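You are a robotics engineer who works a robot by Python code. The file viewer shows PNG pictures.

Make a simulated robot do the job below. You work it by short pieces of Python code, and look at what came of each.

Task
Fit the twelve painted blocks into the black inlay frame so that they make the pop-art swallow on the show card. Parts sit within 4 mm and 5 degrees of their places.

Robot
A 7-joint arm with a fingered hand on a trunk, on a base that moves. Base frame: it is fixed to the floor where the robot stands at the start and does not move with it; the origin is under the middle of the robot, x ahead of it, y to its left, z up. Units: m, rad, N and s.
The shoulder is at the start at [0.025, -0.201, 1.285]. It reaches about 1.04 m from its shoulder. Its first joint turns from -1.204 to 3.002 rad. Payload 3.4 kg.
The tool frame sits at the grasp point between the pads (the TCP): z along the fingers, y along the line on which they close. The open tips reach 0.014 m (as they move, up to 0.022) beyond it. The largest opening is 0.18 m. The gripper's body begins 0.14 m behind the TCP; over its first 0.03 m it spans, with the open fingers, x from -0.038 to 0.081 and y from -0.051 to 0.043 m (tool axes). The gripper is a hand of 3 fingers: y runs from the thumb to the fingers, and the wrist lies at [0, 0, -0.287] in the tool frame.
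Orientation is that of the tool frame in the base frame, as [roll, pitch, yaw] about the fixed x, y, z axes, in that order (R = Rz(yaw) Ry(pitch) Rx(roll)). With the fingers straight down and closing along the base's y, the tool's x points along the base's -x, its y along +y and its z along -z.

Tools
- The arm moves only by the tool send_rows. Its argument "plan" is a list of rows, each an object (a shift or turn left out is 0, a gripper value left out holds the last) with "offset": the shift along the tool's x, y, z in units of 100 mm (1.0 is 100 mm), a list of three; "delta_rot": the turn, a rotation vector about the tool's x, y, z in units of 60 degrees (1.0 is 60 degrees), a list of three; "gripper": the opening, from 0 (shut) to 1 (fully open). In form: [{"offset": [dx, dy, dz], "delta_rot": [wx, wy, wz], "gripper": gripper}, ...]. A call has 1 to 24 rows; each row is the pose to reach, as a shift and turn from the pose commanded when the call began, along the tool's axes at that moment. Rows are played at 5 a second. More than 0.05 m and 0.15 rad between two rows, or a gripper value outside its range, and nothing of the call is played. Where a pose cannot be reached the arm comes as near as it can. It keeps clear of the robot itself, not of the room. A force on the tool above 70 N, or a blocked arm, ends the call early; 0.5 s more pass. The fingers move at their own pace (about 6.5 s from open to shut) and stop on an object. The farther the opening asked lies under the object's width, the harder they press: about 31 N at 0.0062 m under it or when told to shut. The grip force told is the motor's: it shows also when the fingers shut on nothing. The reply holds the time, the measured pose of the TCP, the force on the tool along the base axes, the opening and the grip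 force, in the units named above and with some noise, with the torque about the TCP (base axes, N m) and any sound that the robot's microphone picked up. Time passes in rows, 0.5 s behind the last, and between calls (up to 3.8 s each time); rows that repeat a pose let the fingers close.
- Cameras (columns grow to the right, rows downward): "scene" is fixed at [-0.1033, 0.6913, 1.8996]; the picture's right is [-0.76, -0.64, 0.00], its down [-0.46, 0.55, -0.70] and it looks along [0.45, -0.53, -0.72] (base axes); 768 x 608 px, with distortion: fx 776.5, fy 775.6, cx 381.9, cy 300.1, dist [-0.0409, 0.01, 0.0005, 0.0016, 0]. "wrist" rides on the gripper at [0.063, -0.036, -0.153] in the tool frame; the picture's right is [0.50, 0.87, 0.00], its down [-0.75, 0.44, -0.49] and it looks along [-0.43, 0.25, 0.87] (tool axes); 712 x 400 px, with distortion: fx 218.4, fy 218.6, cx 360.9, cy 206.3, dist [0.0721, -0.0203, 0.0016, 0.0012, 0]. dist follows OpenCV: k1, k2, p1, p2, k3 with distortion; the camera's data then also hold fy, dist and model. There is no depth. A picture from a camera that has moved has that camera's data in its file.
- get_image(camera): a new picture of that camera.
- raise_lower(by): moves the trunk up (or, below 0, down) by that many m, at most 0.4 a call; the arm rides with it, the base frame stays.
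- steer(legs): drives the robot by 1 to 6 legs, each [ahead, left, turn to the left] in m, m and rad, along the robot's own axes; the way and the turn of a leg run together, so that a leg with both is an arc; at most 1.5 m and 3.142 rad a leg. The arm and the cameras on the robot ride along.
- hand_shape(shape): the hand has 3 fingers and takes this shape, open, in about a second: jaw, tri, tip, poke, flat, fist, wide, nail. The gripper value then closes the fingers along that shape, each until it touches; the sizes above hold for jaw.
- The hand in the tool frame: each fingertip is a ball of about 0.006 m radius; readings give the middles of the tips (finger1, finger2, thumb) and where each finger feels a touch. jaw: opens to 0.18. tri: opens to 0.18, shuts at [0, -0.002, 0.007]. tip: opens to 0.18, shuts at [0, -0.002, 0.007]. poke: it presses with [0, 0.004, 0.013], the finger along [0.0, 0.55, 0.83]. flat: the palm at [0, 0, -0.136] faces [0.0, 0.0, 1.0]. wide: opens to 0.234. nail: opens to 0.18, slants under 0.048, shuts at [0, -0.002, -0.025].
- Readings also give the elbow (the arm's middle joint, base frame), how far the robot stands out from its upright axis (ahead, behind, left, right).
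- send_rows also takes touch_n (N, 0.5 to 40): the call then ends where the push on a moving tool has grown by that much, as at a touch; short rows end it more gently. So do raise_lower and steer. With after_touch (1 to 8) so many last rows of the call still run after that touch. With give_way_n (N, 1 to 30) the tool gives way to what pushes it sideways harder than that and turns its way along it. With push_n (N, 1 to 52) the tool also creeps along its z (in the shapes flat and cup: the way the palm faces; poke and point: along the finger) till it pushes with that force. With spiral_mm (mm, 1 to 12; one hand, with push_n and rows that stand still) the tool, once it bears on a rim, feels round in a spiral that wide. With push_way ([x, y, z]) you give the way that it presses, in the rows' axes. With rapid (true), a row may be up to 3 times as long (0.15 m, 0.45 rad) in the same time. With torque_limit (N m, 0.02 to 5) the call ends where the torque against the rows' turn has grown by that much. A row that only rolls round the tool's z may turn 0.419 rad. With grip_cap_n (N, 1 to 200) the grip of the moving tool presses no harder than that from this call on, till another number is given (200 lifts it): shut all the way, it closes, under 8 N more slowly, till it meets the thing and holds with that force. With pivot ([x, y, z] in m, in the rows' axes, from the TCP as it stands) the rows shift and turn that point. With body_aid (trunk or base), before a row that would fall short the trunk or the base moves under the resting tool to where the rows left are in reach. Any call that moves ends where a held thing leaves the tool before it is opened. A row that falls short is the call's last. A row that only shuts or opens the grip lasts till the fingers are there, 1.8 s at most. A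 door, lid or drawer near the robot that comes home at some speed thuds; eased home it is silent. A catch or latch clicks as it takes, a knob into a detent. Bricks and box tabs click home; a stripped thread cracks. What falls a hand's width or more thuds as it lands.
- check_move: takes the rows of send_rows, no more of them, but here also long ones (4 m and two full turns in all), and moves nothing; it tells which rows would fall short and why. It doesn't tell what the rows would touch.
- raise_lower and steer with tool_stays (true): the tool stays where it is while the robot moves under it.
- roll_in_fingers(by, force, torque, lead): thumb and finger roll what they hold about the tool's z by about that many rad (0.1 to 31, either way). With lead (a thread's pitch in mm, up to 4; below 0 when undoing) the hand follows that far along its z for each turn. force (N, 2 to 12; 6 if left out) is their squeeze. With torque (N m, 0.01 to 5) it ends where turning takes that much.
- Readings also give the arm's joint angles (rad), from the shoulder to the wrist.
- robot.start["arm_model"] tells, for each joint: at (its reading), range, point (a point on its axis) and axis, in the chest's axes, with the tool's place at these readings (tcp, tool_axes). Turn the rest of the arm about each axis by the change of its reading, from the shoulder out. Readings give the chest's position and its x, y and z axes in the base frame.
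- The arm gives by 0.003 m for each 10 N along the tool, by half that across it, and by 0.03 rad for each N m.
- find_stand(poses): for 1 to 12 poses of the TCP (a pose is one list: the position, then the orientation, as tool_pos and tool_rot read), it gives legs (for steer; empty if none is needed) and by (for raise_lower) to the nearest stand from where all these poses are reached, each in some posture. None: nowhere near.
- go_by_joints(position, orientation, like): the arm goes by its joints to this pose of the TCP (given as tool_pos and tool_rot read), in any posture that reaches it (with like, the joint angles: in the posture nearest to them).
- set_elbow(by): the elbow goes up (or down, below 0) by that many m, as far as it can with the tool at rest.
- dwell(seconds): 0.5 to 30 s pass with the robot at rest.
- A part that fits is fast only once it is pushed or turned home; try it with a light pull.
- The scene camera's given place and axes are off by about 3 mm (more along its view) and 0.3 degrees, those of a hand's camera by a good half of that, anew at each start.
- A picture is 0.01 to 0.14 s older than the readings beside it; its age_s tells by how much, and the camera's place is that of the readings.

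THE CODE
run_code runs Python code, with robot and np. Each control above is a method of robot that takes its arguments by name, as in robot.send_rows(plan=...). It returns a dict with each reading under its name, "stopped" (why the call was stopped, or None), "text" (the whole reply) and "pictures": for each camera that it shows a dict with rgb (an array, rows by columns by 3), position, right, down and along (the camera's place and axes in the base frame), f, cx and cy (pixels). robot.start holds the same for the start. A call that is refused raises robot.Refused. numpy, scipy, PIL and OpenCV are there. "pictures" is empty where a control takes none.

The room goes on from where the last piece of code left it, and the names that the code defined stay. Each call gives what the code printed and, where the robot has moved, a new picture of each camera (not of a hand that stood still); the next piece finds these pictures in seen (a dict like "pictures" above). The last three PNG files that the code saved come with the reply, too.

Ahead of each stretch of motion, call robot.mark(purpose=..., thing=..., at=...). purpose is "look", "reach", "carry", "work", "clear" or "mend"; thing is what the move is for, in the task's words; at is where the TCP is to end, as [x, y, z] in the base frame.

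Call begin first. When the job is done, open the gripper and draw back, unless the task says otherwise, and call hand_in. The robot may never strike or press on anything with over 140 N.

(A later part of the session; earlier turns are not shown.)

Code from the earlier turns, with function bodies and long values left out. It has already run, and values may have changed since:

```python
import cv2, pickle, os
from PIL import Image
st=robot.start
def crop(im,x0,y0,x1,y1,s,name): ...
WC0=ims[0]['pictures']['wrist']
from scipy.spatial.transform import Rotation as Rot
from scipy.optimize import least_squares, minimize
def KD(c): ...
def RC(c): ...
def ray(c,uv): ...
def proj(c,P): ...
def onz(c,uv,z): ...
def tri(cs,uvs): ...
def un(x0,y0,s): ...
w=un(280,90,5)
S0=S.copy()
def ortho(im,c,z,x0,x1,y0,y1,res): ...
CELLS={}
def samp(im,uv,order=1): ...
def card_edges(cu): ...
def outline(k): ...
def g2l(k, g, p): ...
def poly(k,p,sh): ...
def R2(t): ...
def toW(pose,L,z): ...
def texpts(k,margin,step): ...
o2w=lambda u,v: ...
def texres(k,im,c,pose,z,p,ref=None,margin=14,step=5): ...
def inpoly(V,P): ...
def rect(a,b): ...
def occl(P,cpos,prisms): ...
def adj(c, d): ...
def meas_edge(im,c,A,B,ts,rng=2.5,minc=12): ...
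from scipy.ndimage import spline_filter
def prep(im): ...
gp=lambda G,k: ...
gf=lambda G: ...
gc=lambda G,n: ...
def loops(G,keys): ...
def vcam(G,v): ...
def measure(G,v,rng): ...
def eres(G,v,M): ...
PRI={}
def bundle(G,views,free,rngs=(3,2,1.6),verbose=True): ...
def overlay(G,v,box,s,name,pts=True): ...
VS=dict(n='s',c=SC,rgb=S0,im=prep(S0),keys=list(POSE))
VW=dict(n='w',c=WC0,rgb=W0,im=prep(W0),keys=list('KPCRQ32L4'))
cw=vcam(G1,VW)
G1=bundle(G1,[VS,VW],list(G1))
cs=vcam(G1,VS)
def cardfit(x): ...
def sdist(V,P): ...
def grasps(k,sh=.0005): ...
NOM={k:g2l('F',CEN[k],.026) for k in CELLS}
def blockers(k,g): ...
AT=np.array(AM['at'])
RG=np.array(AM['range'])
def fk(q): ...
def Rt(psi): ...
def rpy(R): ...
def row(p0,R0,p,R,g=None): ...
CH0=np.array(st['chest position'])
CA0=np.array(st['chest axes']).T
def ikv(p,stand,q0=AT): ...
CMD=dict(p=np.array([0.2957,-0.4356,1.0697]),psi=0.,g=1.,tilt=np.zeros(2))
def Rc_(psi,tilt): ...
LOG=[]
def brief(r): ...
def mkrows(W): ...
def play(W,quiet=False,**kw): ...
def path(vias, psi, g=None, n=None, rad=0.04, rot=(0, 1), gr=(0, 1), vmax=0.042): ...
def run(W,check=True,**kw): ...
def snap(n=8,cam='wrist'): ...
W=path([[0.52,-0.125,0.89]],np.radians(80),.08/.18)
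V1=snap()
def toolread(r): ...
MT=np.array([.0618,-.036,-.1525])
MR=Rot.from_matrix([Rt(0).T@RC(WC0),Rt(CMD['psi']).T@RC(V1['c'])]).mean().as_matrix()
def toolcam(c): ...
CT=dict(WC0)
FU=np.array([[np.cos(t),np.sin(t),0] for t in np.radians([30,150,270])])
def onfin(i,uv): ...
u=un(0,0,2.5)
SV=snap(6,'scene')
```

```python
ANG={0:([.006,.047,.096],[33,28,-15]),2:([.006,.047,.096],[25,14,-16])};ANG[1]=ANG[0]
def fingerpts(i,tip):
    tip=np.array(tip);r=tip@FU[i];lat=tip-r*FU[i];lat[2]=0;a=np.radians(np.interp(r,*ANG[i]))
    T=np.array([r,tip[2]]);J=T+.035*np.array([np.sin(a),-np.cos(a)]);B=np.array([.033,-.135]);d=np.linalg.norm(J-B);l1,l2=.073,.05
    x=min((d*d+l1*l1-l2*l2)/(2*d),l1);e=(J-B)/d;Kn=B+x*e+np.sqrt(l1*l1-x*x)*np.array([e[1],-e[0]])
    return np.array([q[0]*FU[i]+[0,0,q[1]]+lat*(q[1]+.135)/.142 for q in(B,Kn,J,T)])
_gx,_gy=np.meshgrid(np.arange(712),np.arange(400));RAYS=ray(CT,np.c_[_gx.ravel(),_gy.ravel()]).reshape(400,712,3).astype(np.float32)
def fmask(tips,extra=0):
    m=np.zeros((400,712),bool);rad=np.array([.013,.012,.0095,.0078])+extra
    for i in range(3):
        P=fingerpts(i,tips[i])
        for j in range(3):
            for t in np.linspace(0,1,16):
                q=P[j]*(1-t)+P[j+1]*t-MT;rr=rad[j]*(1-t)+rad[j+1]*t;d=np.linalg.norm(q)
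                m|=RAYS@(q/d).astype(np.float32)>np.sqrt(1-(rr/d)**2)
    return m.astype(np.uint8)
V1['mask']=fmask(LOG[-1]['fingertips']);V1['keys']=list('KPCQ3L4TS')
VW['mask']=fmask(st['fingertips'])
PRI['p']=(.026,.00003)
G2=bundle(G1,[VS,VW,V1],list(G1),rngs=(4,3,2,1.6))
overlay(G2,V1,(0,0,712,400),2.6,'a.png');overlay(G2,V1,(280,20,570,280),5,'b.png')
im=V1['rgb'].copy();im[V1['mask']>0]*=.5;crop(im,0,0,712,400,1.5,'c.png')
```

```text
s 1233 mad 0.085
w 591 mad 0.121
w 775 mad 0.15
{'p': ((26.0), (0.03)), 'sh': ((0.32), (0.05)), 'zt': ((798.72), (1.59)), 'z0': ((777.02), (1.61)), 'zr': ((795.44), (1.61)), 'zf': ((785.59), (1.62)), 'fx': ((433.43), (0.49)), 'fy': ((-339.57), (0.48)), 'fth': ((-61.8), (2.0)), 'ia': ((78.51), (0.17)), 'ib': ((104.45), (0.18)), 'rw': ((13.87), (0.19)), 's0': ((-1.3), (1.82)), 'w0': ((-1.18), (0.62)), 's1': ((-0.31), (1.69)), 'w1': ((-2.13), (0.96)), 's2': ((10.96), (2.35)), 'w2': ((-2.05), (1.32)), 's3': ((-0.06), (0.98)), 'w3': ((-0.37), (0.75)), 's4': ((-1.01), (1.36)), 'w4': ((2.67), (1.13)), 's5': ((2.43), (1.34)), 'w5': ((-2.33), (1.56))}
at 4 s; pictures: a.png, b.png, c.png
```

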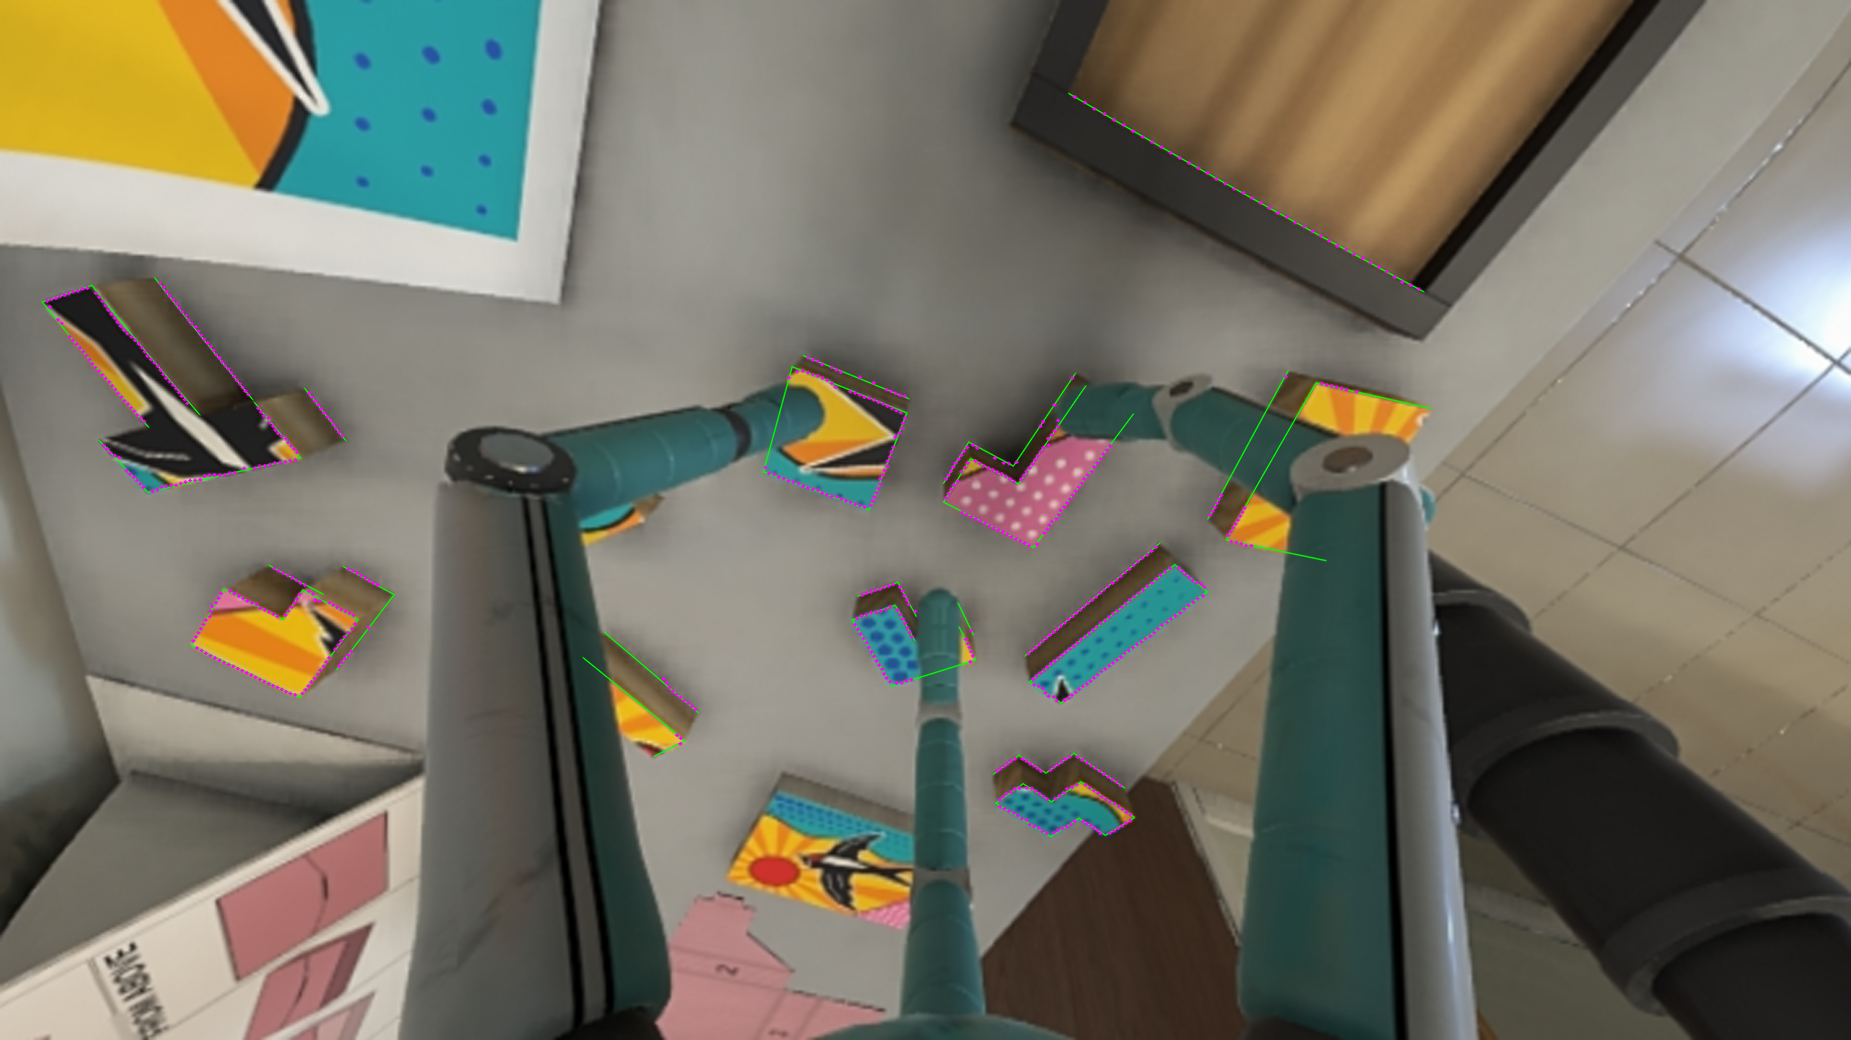

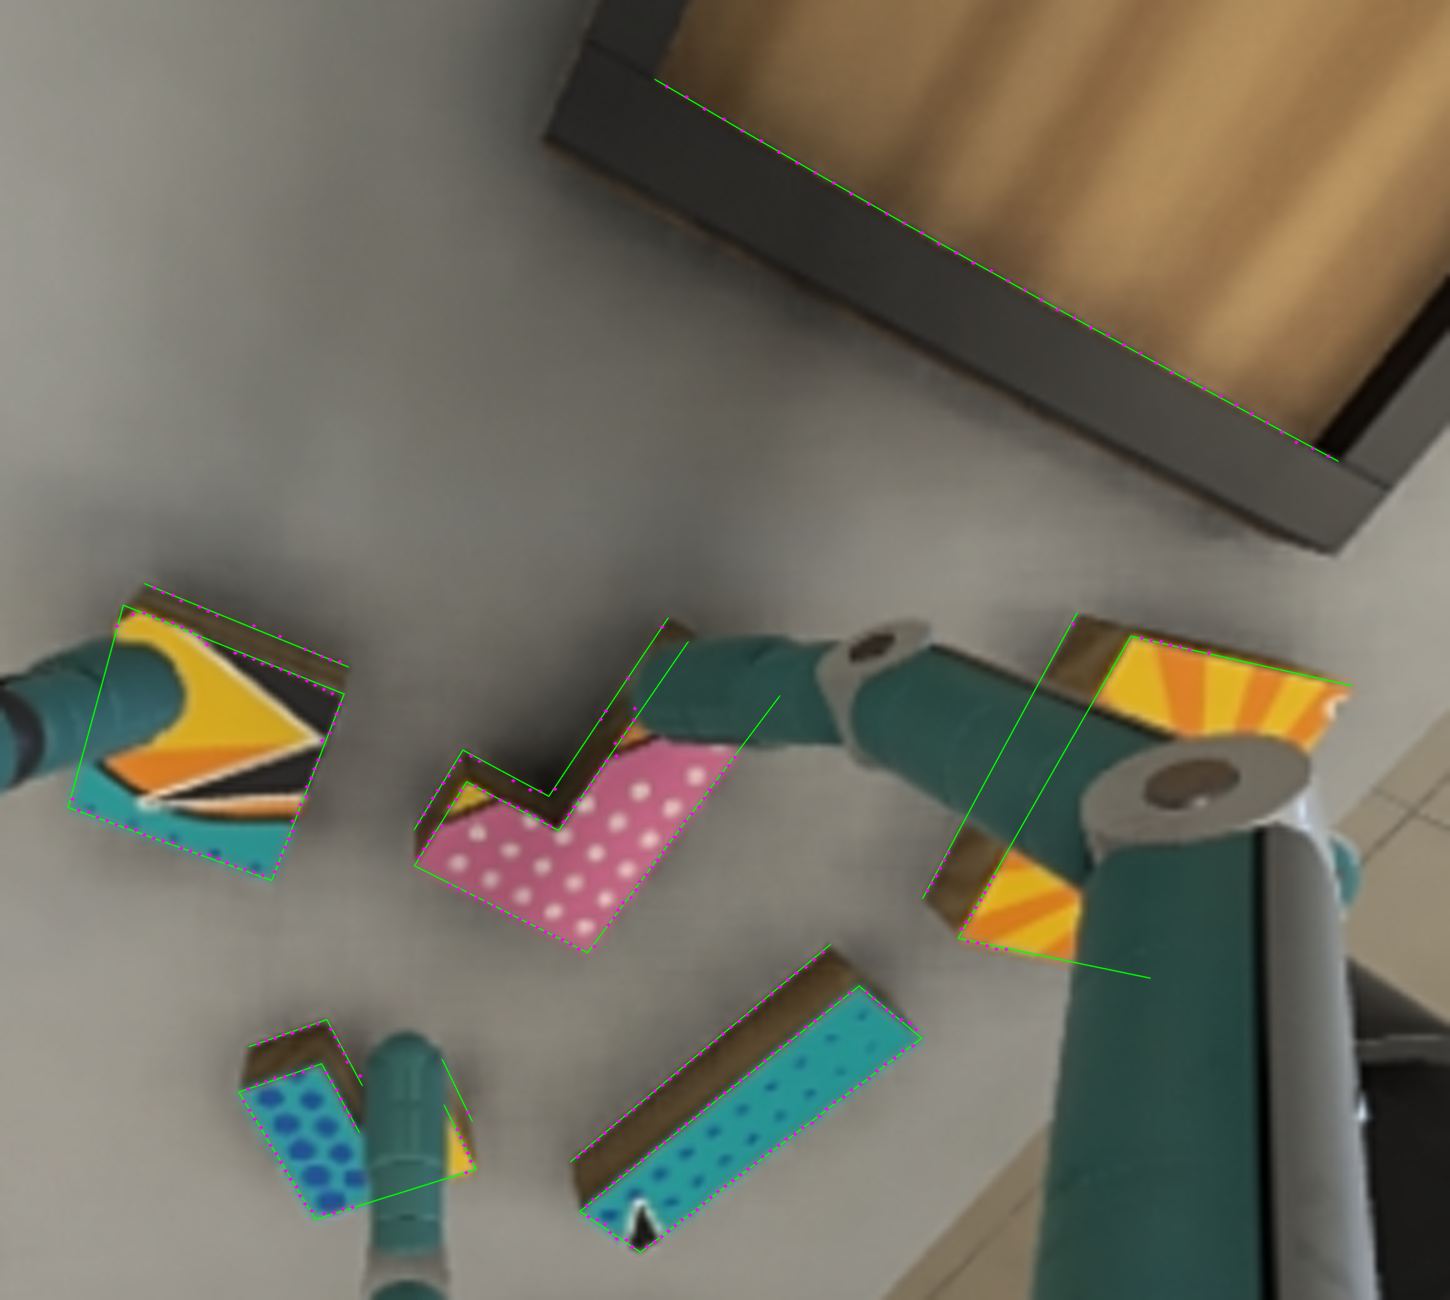

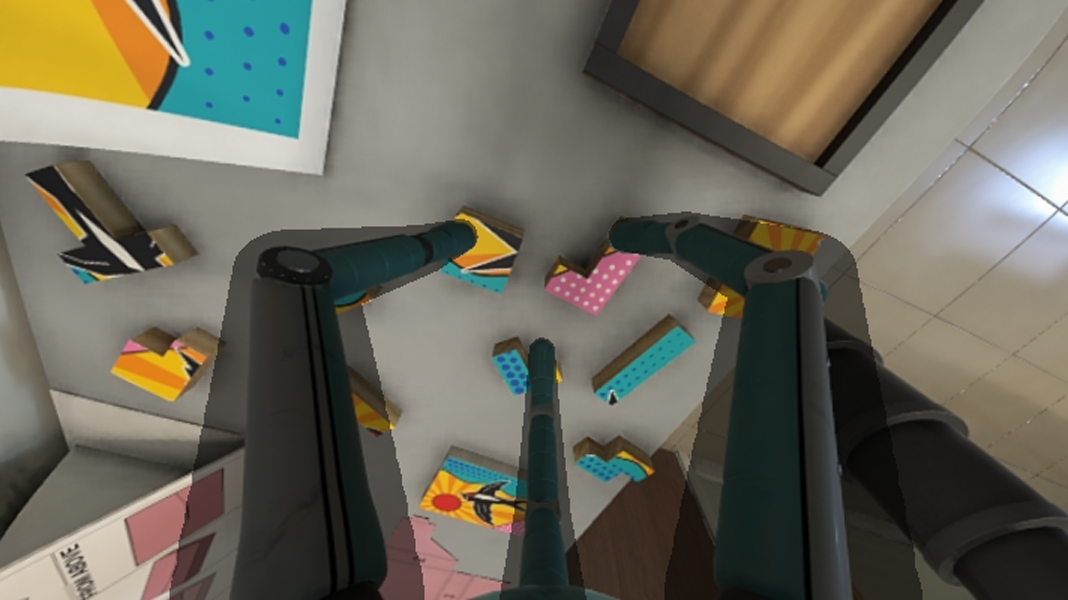

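```python
def vcam(G,v):
    c=adj(v['c'],gc(G,v['n']))
    if v.get('own') and v['own']+'0' in G: c=adj(c,gc(G,v['own']))
    n=v['n']
    if n+'f' in G:
        c['f']*=1+G[n+'f'];c['fy']*=1+G[n+'f']+G[n+'a'];c['cx']+=G[n+'cx']*200;c['cy']+=G[n+'cy']*200;c['dist']=c['dist']+np.array([G[n+'k1'],G[n+'k2'],0,0,0])
    return c
def measure(G,v,rng):
    c=vcam(G,v); L=loops(G,v['keys']); M=[]
    pr=[(L[k,'t'][:,:2],L[k,'b'][:,2].mean(),L[k,'t'][:,2].mean(),None) for k in v['keys']]+[(L['F','ot'][:,:2],G['z0'],G['zr'],L['F','it'][:,:2])]+v.get('extra',[])
    h,w_=v['rgb'].shape[:2]
    for key,V in L.items():
        if key[0]=='F' and v.get('noframe'): continue
        for i in range(len(V)):
            A,B=V[i],V[(i+1)%len(V)]; ln=np.linalg.norm(B-A); d=(B-A)/ln; nout=np.array([d[1],-d[0],0])*(-1 if key[1][0]=='i' else 1)
            facing=(c['position']-A)@nout>0
            mpp=np.linalg.norm(c['position']-(A+B)/2)/c['f']; mg=max(.002,1.8*mpp)/ln
            if mg>.4: continue
            ts=np.linspace(mg,1-mg,int(np.clip(ln/mpp/2,2,70))); P=A+ts[:,None]*(B-A)
            u0=proj(c,P);e=proj(c,P+d*.001)-u0;e/=np.linalg.norm(e,axis=1,keepdims=True)+1e-9;dz=proj(c,P+[0,0,.001])-u0
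            sep=np.abs(e[:,0]*dz[:,1]-e[:,1]*dz[:,0])*12
            ok=(u0[:,0]>4)&(u0[:,0]<w_-5)&(u0[:,1]>4)&(u0[:,1]<h-5)
            if key[1] in('b','ib','ob'): ok&=facing&(sep>(1.6 if key[1]=='b' else 2.2))
            if key[1]=='ob': ok&=sep>3.5
            if key[1]=='t' and facing: ok&=sep>1.4
            if key[1] in('it','ot') and facing: ok&=sep>3.8
            if v.get('mask') is not None: ok&=v['mask'][np.clip(u0[:,1].round().astype(int),0,h-1),np.clip(u0[:,0].round().astype(int),0,w_-1)]==0
            if not ok.any(): continue
            ts=ts[ok];P=P[ok]
            u,n,ok,pk=meas_edge(v['im'],c,A,B,ts,rng,8)
            ok&=~occl(P+nout*.0004,c['position'],pr)
            if ok.sum(): M.append((key,i,ts[ok],u[ok],n[ok]))
    return M
def addown(G,v,name,sp=.0006,sr=.002):
    v['own']=name
    for i in range(6): G.setdefault(name+str(i),0.);PRI[name+str(i)]=(0,sp if i<3 else sr)
G3=dict(G2);addown(G3,VW,'a');addown(G3,V1,'b')
G3=bundle(G3,[VS,VW,V1],list(G3),rngs=(2,1.6))
G4=dict(G3)
for n in 'sw':
    for k,s in dict(f=.005,a=.001,cx=.005,cy=.005,k1=.005,k2=.002).items(): G4[n+k]=0.;PRI[n+k]=(0,s)
G4=bundle(G4,[VS,VW,V1],list(G4),rngs=(2,1.6))
overlay(G4,V1,(0,0,712,400),2.6,'a.png')
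crop(V1['rgb'],5,95,165,275,7,'b.png')
```

```text
s 1312 mad 0.091
w 587 mad 0.115
w 767 mad 0.119
{'p': ((26.0), (0.03)), 'sh': ((0.29), (0.06)), 'zt': ((798.36), (1.73)), 'z0': ((776.8), (1.76)), 'zr': ((795.29), (1.74)), 'zf': ((785.07), (1.76)), 'fx': ((433.6), (0.87)), 'fy': ((-339.2), (0.98)), 'fth': ((-61.18), (2.03)), 'ia': ((78.63), (0.18)), 'ib': ((104.61), (0.23)), 'rw': ((13.72), (0.14)), 's0': ((-1.58), (1.99)), 'w0': ((-1.24), (0.91)), 's1': ((-0.34), (1.86)), 'w1': ((-1.85), (1.13)), 's2': ((9.44), (2.67)), 'w2': ((-1.76), (1.37)), 's3': ((-0.39), (1.05)), 'w3': ((-0.4), (1.35)), 's4': ((-1.2), (1.41)), 'w4': ((2.18), (1.53)), 's5': ((1.92), (1.43)), 'w5': ((-2.14), (1.76)), 'a0': ((0.12), (0.58)), 'a1': ((-0.23), (0.56)), 'a2': ((-0.35), (0.54)), 'a3': ((-0.04), (1.41)), 'a4': ((0.77), (1.53)), 'a5': ((-0.13), (1.38)), 'b0': ((-0.29), (0.58)), 'b1': ((-0.03), (0.57)), 'b2': ((0.1), (0.53)), 'b3': ((-0.21), (1.4)), 'b4': ((0.62), (1.42)), 'b5': ((-1.24), (1.34))}
s 1313 mad 0.088
w 586 mad 0.11
w 766 mad 0.121
{'p': ((26.0), (0.03)), 'sh': ((0.29), (0.06)), 'zt': ((798.68), (1.92)), 'z0': ((777.12), (1.96)), 'zr': ((795.59), (1.93)), 'zf': ((785.36), (1.95)), 'fx': ((432.97), (0.98)), 'fy': ((-339.37), (1.04)), 'fth': ((-61.61), (2.07)), 'ia': ((78.62), (0.21)), 'ib': ((104.6), (0.27)), 'rw': ((13.69), (0.14)), 's0': ((-1.51), (2.14)), 'w0': ((-0.9), (1.05)), 's1': ((0.3), (2.06)), 'w1': ((-1.26), (1.2)), 's2': ((3.92), (4.21)), 'w2': ((-1.1), (1.42)), 's3': ((0.22), (1.68)), 'w3': ((0.51), (1.81)), 's4': ((-0.67), (1.78)), 'w4': ((1.63), (1.64)), 's5': ((2.27), (1.48)), 'w5': ((-1.74), (1.79)), 'a0': ((0.05), (0.58)), 'a1': ((-0.23), (0.57)), 'a2': ((-0.07), (0.56)), 'a3': ((0.21), (1.55)), 'a4': ((0.21), (1.68)), 'a5': ((-0.06), (1.38)), 'b0': ((-0.17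), (0.58)), 'b1': ((0.05), (0.57)), 'b2': ((-0.09), (0.55)), 'b3': ((0.12), (1.47)), 'b4': ((0.83), (1.49)), 'b5': ((-1.05), (1.35)), 'sf': ((3.94), (3.03)), 'sa': ((0.15), (0.9)), 'scx': ((0.38), (4.73)), 'scy': ((-0.44), (4.76)), 'sk1': ((0.38), (4.89)), 'sk2': ((0.01), (2.0)), 'wf': ((-3.81), (3.07)), 'wa': ((-0.81), (0.89)), 'wcx': ((-1.02), (1.91)), 'wcy': ((1.04), (2.81)), 'wk1': ((1.84), (2.41)), 'wk2': ((-0.37), (0.9))}
at 4 s; pictures: a.png, b.png
```

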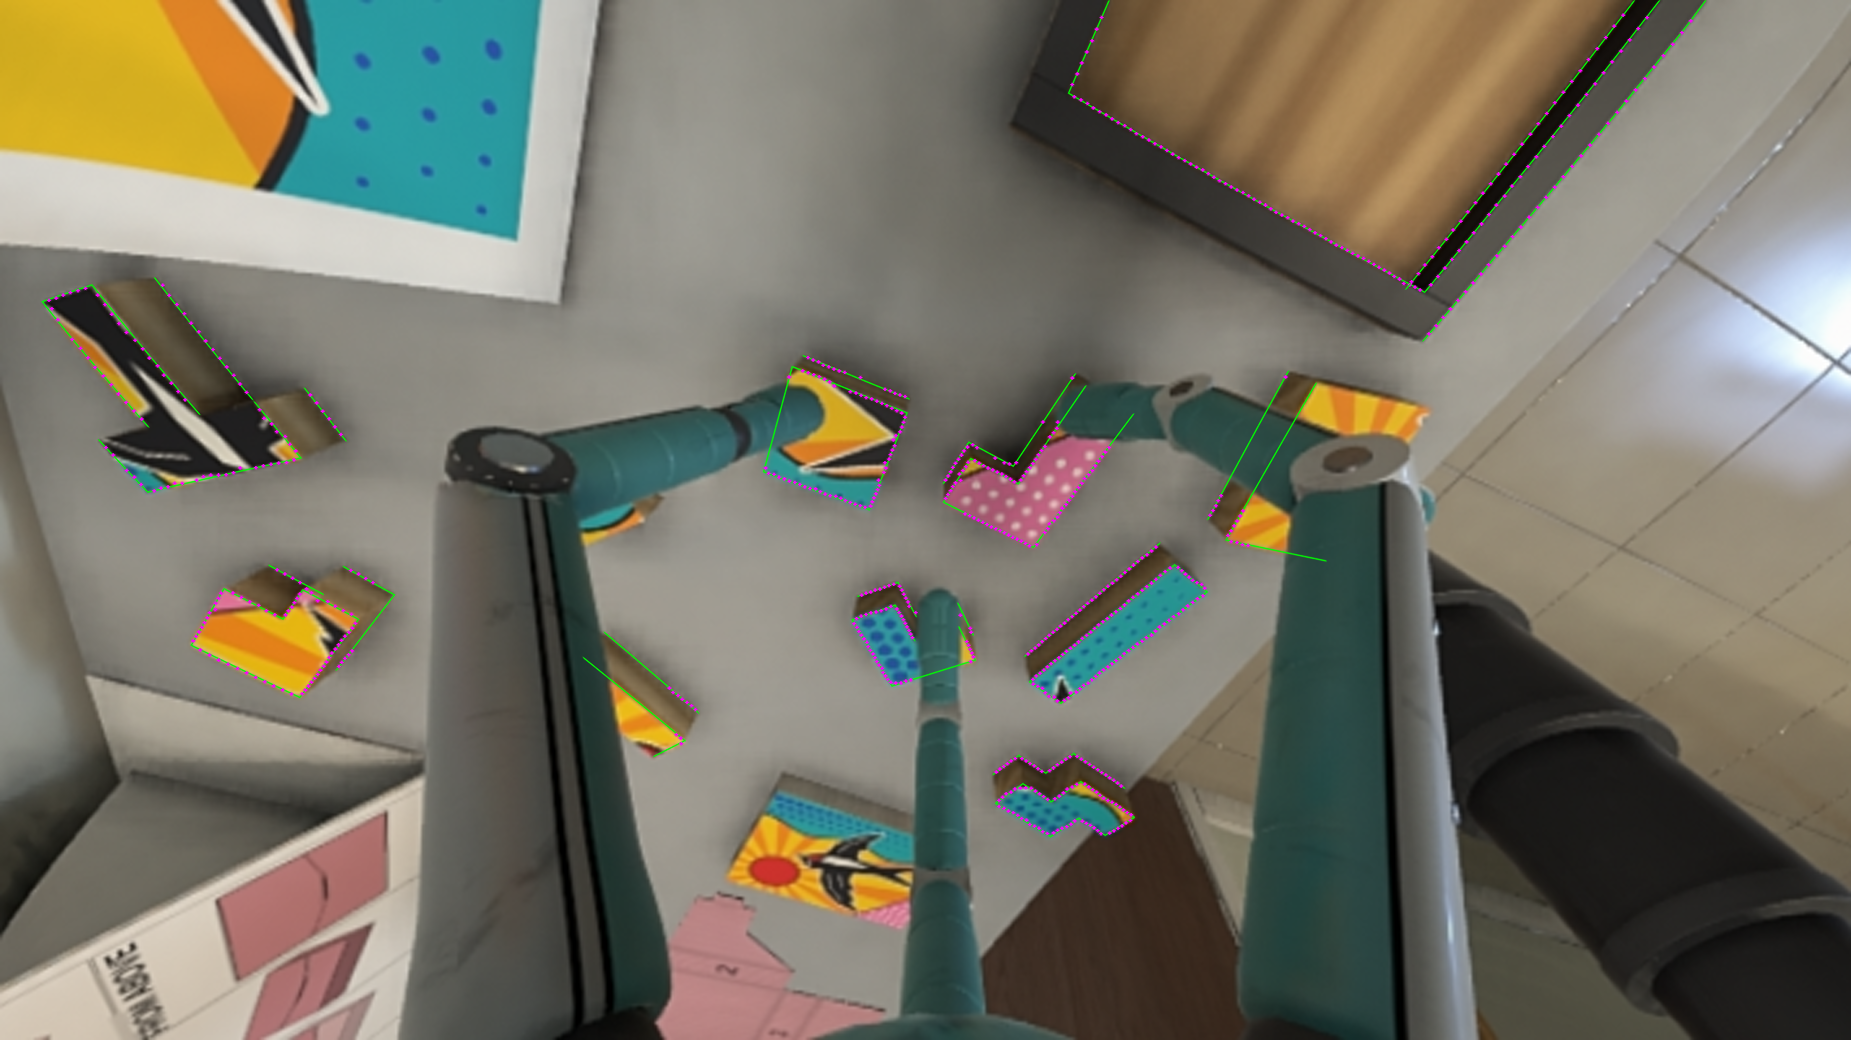

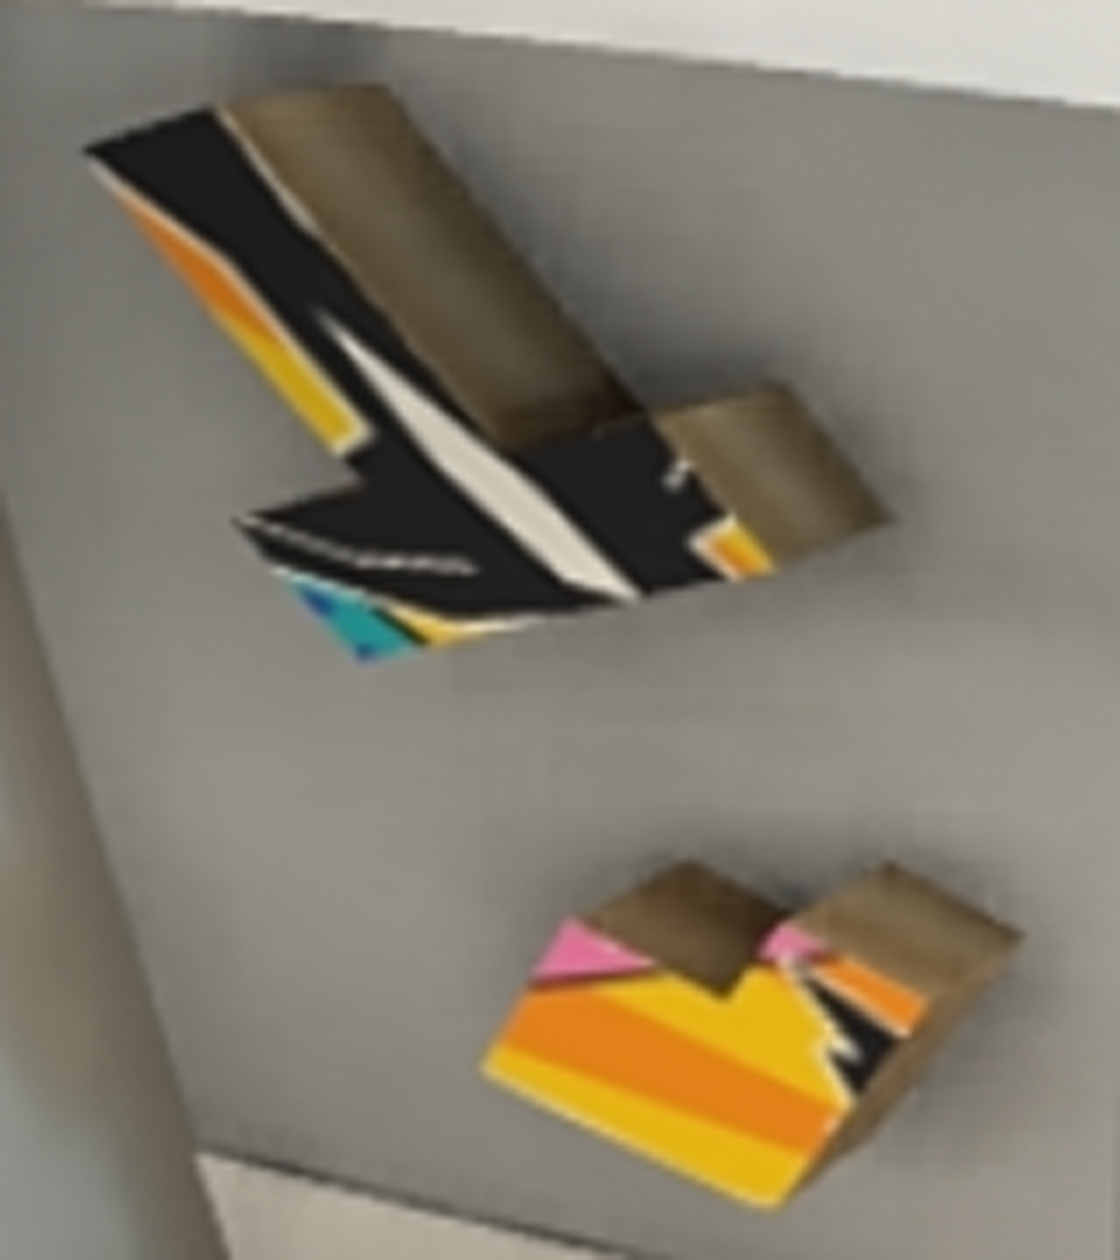

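```python
def tipcontour(im,c,P,J,rad=.0062,span=75,rng=3):
    v=P-c['position'];d=np.linalg.norm(v);v/=d;e1=(P-J)-v*((P-J)@v);e1/=np.linalg.norm(e1);e2=np.cross(v,e1);out=[]
    for a in np.radians(np.linspace(-span,span,21)):
        e=np.cos(a)*e1+np.sin(a)*e2;t=np.cross(v,e);A=P+rad*e
        u,n,ok,pk=meas_edge(im,c,A,A+t*.01,np.array([0.]),rng,5)
        if ok[0]: out.append(u[0])
    return np.array(out)
def prepc(im): return [spline_filter(x,3) for x in (im[...,0],im[...,1]*.5,im[...,2]*.5)]
def tipfit(v,c,P,J,rng=3):
    im=prepc(v['rgb']);P0=P.copy();rad=.0062
    for it in range(3):
        U=tipcontour(im,c,P,J,rad,rng=rng if it==0 else 1.6);Dd=ray(c,U);vv=P-c['position'];dist=np.linalg.norm(vv);B=np.linalg.svd(vv[None])[2][1:]
        r=least_squares(lambda x:(np.linalg.norm(np.cross(P+x[:2]@B-c['position'],Dd),axis=1)-x[2])*1000,[0,0,rad],loss='soft_l1',f_scale=.15,x_scale=.001)
        P=P+r.x[:2]@B;rad=r.x[2]
    return P,rad,U,np.median(np.abs(r.fun))
TC=[]
for v,rr in((VW,.096),(V1,.0467)):
    for i in range(3):
        F=fingerpts(i,FU[i]*rr+[0,0,.007]);P,rad,U,e=tipfit(v,CT,F[3],F[2],4);TC.append((F[3],U));print(i,rr,((P-F[3])@MR*1000).round(2),round(rad*1000,2),len(U),round(e,2))
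def f(x):
    c=adj(CT,x[:6]);return np.r_[np.concatenate([(np.linalg.norm(np.cross(P-c['position'],ray(c,U)),axis=1)-x[6])/.0008 for P,U in TC]),x[:3]/.0016,x[3:6]/.0025]
r=least_squares(f,np.r_[np.zeros(6),.006],x_scale=.001);print(r.x*1000,np.sqrt(np.diag(np.linalg.inv(r.jac.T@r.jac)))*1000,np.median(np.abs(r.fun))*.8)
crop(V1['rgb'],280,130,450,260,8,'a.png')
pt,Rtl=toolcam(V1['c']);cs=vcam(G3,VS)
im=cv2.resize(SV['rgb'][240:320,370:460].astype(np.uint8),None,fx=12,fy=12,interpolation=cv2.INTER_CUBIC)
for i in range(3):
    P=pt+Rtl@(FU[i]*.0467+[0,0,.007]);q=(proj(cs,P[None])[0]-[370,240]+.5)*12-.5;cv2.circle(im,tuple(int(round(a)) for a in q),int(12*776*.0062/np.linalg.norm(P-cs['position'])),(255,0,0),1,cv2.LINE_AA)
Image.fromarray(im).save('b.png')
```

```text
0 0.096 [-0.13  1.94  0.82] 7.94 21 0.11
1 0.096 [-0.42 -0.13  0.04] 7.06 21 0.18
2 0.096 [0.14 1.66 0.72] 7.72 21 0.11
0 0.0467 [-0.1   1.04  0.26] 7.16 21 0.2
1 0.0467 [-0.55  0.61 -0.07] 7.14 21 0.13
2 0.0467 [-0.21  0.84  0.14] 7.14 21 0.09
[ 0.2411 -0.6514 -1.8195 -0.3082  0.2831 -1.4442  7.1127] [0.4444 0.4157 0.3396 1.949  2.227  1.3734 0.1142] 0.1726552777584207
at 4 s; pictures: a.png, b.png
```

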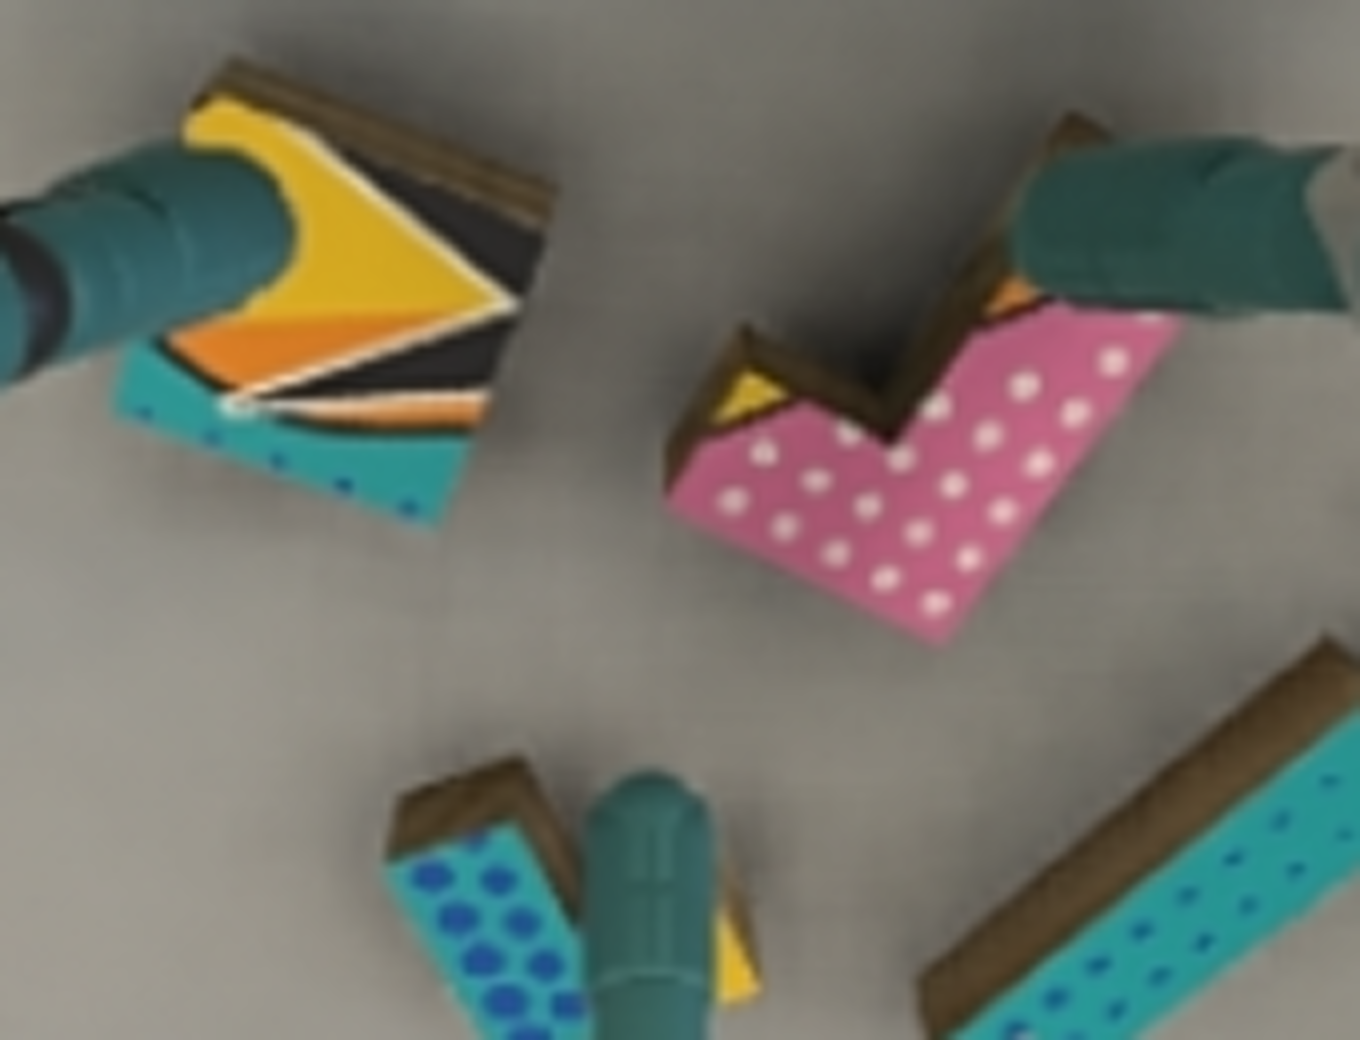

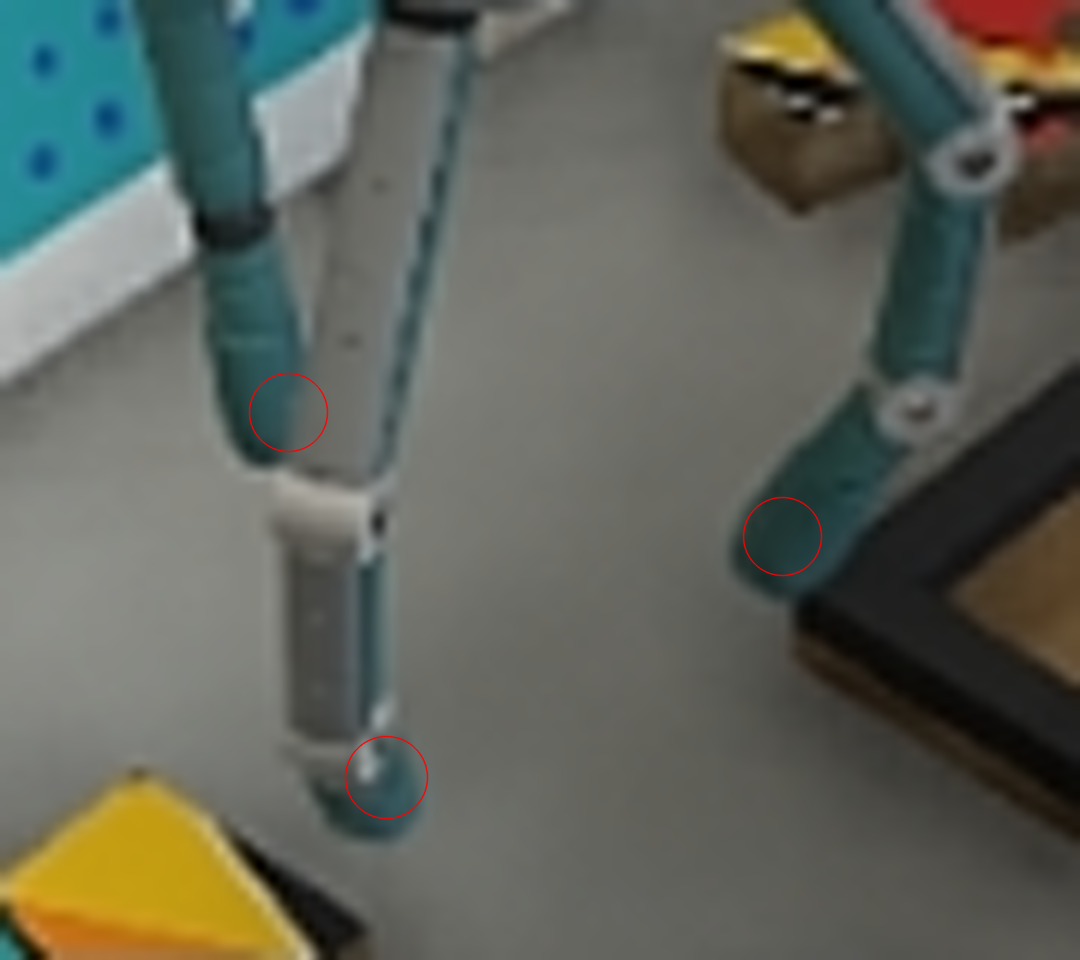

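```python
print(cv2.phaseCorrelate(S0[330:520,120:520].mean(2),SV['rgb'][330:520,120:520].mean(2)))
for GG in(G3,G4):
  cs=vcam(GG,VS);cw=vcam(GG,V1)
  for i in range(3):
    F=pt+fingerpts(i,FU[i]*.0467+[0,0,.007])@Rtl.T
    P1,r1,U1,e1=tipfit(V1,cw,F[3],F[2]);P2,r2,U2,e2=tipfit(SV,cs,F[3]+[0,0,-.002],F[2],2.5)
    r=least_squares(lambda x:np.r_[(np.linalg.norm(np.cross(x[:3]-cw['position'],ray(cw,U1)),axis=1)-x[3])/.0002,(np.linalg.norm(np.cross(x[:3]-cs['position'],ray(cs,U2)),axis=1)-x[3])/.0004],np.r_[F[3],.007],x_scale=.001,loss='cauchy')
    print(i,((r.x[:3]-F[3])*1000).round(2),round(r.x[3]*1000,2),round(r2*1000,2),np.median(np.abs(r.fun)).round(2),'above top',r.x[2]-GG['zt'])
print(pt,CMD['p'])
```

```text
((-0.00284367429037502, -0.011056389610658357), 0.9845384134738036)
0 [ 0.01 -0.19 -3.09] 7.6 7.77 0.66 above top 0.08117088480994061
1 [ 1.06  1.58 -3.08] 7.29 7.73 0.63 above top 0.0813014496953548
2 [ 2.35  0.74 -3.14] 7.39 15.42 0.64 above top 0.0813094650504359
0 [-0.65 -0.35 -2.65] 7.65 7.78 0.65 above top 0.08129869844429416
1 [ 0.48  1.46 -2.72] 7.29 7.68 0.52 above top 0.0813460688335137
2 [ 1.84  0.59 -2.31] 7.48 3.84 0.47 above top 0.08182724732376567
[ 0.5206 -0.1249  0.8897] [ 0.52  -0.125  0.89 ]
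at 4 s; pictures: none, as the robot has not moved
```

```python
G5=dict(G4);PRI['zt']=(.802,.0004);PRI['z0']=(.780,.0004)
G5=bundle(G5,[VS,VW,V1],list(G5),rngs=(2,1.6))
def tipstereo(GG,vw,vs,tips):
  cs=vcam(GG,vs);cw=vcam(GG,vw);pt,Rtl=toolcam(vw['c']);out=[]
  for i in range(3):
    F=pt+fingerpts(i,tips[i])@Rtl.T
    P1,r1,U1,e1=tipfit(vw,cw,F[3],F[2]);P2,r2,U2,e2=tipfit(vs,cs,F[3],F[2],2)
    r=least_squares(lambda x:np.r_[(np.linalg.norm(np.cross(x[:3]-cw['position'],ray(cw,U1)),axis=1)-x[3])/.0002,(np.linalg.norm(np.cross(x[:3]-cs['position'],ray(cs,U2)),axis=1)-x[3])/.0004],np.r_[F[3],.007],x_scale=.001,loss='cauchy')
    print(i,((r.x[:3]-F[3])*1000).round(2),round(r.x[3]*1000,2));out.append(r.x[:3]-F[3])
  return np.array(out)
tipstereo(G5,V1,SV,FU*.0467+[0,0,.007])
G=G5;RB=.0066
TAB={k:gp(G,k) for k in CELLS};PLACED={}
def gval(r): return 2*(r-.0066)/.18
def pickpose(k,gs,psi_near):
    ps=TAB[k][2]+np.radians(gs['a']+90);ps+=np.round((np.radians(psi_near)-ps)/(2*np.pi/3))*2*np.pi/3
    return toW(TAB[k],np.array(gs['c']),.802-gs['d']+.007),ps
def clearance(k,p,ps,r):
    T=(p+(FU*r)@Rt(ps).T)[:,:2];o={}
    for j in TAB:
        d=sdist(toW(TAB[j],poly(j,.026,.0004),0)[:,:2],T)-.007
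        if d.min()<.025:o[j]=(d*1000).round(1)
    o['F']=((sdist(toW(gf(G),rect(.0925,.1185),0)[:,:2],T)-.007)*1000).round(1);return o
GS={'K':dict(a=30,c=(-.0065,.0129),r=.0256,d=.0048)}
p,ps=pickpose('K',GS['K'],80);print(p,np.degrees(ps),clearance('K',p,ps,.034))
robot.mark(purpose='reach',thing='painted block (pink corner)',at=p.tolist())
r=run(path([p+[0,0,.04],p],ps,gval(.034),n=8,gr=(0,.7),rad=.025))
V2=snap();V2['mask']=fmask(r['fingertips']);V2['keys']=list('KCQL4S');SV2=snap(6,'scene')
addown(G,V2,'c');G=bundle(G,[VS,VW,V1,V2],list(G),rngs=(3,2,1.6))
print(toolcam(V2['c'])[0],gp(G,'K'),TAB['K'])
overlay(G,V2,(250,110,470,290),6,'a.png');crop(SV2['rgb'],385,280,485,380,10,'b.png')
```

```text
s 1313 mad 0.088
w 586 mad 0.11
w 765 mad 0.12
{'p': ((26.0), (0.03)), 'sh': ((0.31), (0.06)), 'zt': ((801.7), (0.29)), 'z0': ((780.17), (0.29)), 'zr': ((798.59), (0.35)), 'zf': ((788.4), (0.37)), 'fx': ((432.63), (0.96)), 'fy': ((-339.09), (1.02)), 'fth': ((-61.62), (2.07)), 'ia': ((78.51), (0.2)), 'ib': ((104.49), (0.26)), 'rw': ((13.68), (0.14)), 's0': ((-1.31), (2.14)), 'w0': ((-0.56), (1.03)), 's1': ((-0.65), (1.96)), 'w1': ((-0.09), (0.95)), 's2': ((3.68), (4.2)), 'w2': ((-2.56), (1.07)), 's3': ((0.72), (1.64)), 'w3': ((1.04), (1.77)), 's4': ((-0.53), (1.78)), 'w4': ((1.72), (1.63)), 's5': ((2.33), (1.48)), 'w5': ((-1.67), (1.79)), 'a0': ((0.06), (0.58)), 'a1': ((-0.21), (0.57)), 'a2': ((-0.03), (0.56)), 'a3': ((0.66), (1.52)), 'a4': ((0.19), (1.68)), 'a5': ((-0.1), (1.38)), 'b0': ((-0.14), (0.58)), 'b1': ((0.2), (0.56)), 'b2': ((-0.33), (0.53)), 'b3': ((0.0), (1.47)), 'b4': ((0.9), (1.49)), 'b5': ((-0.97), (1.35)), 'sf': ((4.05), (3.03)), 'sa': ((0.24), (0.9)), 'scx': ((0.27), (4.73)), 'scy': ((-0.11), (4.76)), 'sk1': ((0.18), (4.89)), 'sk2': ((0.0), (2.0)), 'wf':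 ((-5.21), (2.94)), 'wa': ((-0.7), (0.89)), 'wcx': ((-1.13), (1.91)), 'wcy': ((-0.36), (2.64)), 'wk1': ((1.31), (2.38)), 'wk2': ((-0.29), (0.9))}
0 [-1.12 -0.29  0.33] 7.75
1 [0.05 1.35 0.  ] 7.24
2 [ 1.13  0.56 -0.01] 7.29
[ 0.4534 -0.1144  0.8042] 81.16575769234758 {'K': array([3.8, 3.8, 6.4]), 'F': array([ 72.3, 131. ,  96.9])}
{'t': 6.6, 'stopped': None, 'tool_pos': [0.451, -0.1126, 0.8147], 'tool_rot': [3.135, 0.011, -1.725], 'wrist_force': [-1.9, -0.9, 21.8], 'torque': [0.22, 0.29, 0.0], 'opening': 0.0565, 'grasp_force': 0.2, 'fingertips': [[0.0299, 0.0169, 0.0065], [-0.0268, 0.0163, 0.0051], [0.0008, -0.0344, 0.0071]], 'joint angles': [1.234, 0.724, -1.583, 1.758, -1.874, 1.377, 1.216]}
    ['touch: [[0.0302, 0.0154, 0.0116], [-0.029, 0.0133, 0.0118], -]', "joints allow a turn about the tool's z of: [1.92, -4.189]"]
s 1314 mad 0.092
w 586 mad 0.111
w 766 mad 0.112
w 583 mad 0.113
{'p': ((26.0), (0.03)), 'sh': ((0.31), (0.05)), 'zt': ((801.67), (0.28)), 'z0': ((780.14), (0.29)), 'zr': ((798.64), (0.34)), 'zf': ((788.19), (0.35)), 'fx': ((432.97), (0.88)), 'fy': ((-338.65), (0.92)), 'fth': ((-61.88), (1.97)), 'ia': ((78.56), (0.18)), 'ib': ((104.56), (0.24)), 'rw': ((13.62), (0.07)), 's0': ((-2.08), (2.06)), 'w0': ((-0.4), (0.94)), 's1': ((-0.86), (1.92)), 'w1': ((0.75), (0.87)), 's2': ((4.15), (4.16)), 'w2': ((-3.3), (0.89)), 's3': ((0.64), (1.63)), 'w3': ((1.14), (1.64)), 's4': ((-0.42), (1.75)), 'w4': ((2.16), (1.48)), 's5': ((2.49), (1.44)), 'w5': ((-1.6), (1.72)), 'a0': ((0.04), (0.58)), 'a1': ((-0.27), (0.57)), 'a2': ((0.1), (0.56)), 'a3': ((0.52), (1.41)), 'a4': ((-0.16), (1.61)), 'a5': ((0.13), (1.22)), 'b0': ((-0.73), (0.46)), 'b1': ((-0.12), (0.44)), 'b2': ((0.18), (0.4)), 'b3': ((0.02), (1.24)), 'b4': ((-0.06), (1.3)), 'b5': ((-0.87), (1.14)), 'sf': ((3.44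), (2.95)), 'sa': ((0.28), (0.89)), 'scx': ((0.35), (4.72)), 'scy': ((-0.49), (4.75)), 'sk1': ((0.12), (4.89)), 'sk2': ((0.0), (2.0)), 'wf': ((-3.91), (2.63)), 'wa': ((-1.03), (0.86)), 'wcx': ((-1.14), (1.71)), 'wcy': ((0.48), (2.46)), 'wk1': ((1.49), (2.21)), 'wk2': ((-0.25), (0.83)), 'c0': ((0.64), (0.46)), 'c1': ((0.5), (0.43)), 'c2': ((-0.74), (0.42)), 'c3': ((0.19), (1.21)), 'c4': ((1.6), (1.4)), 'c5': ((-0.29), (1.17))}
[ 0.4542 -0.1126  0.8132] [ 0.4676 -0.1094  1.4166] [ 0.4671 -0.1099  1.4166]
at 7 s; pictures: scene, wrist, a.png, b.png
```

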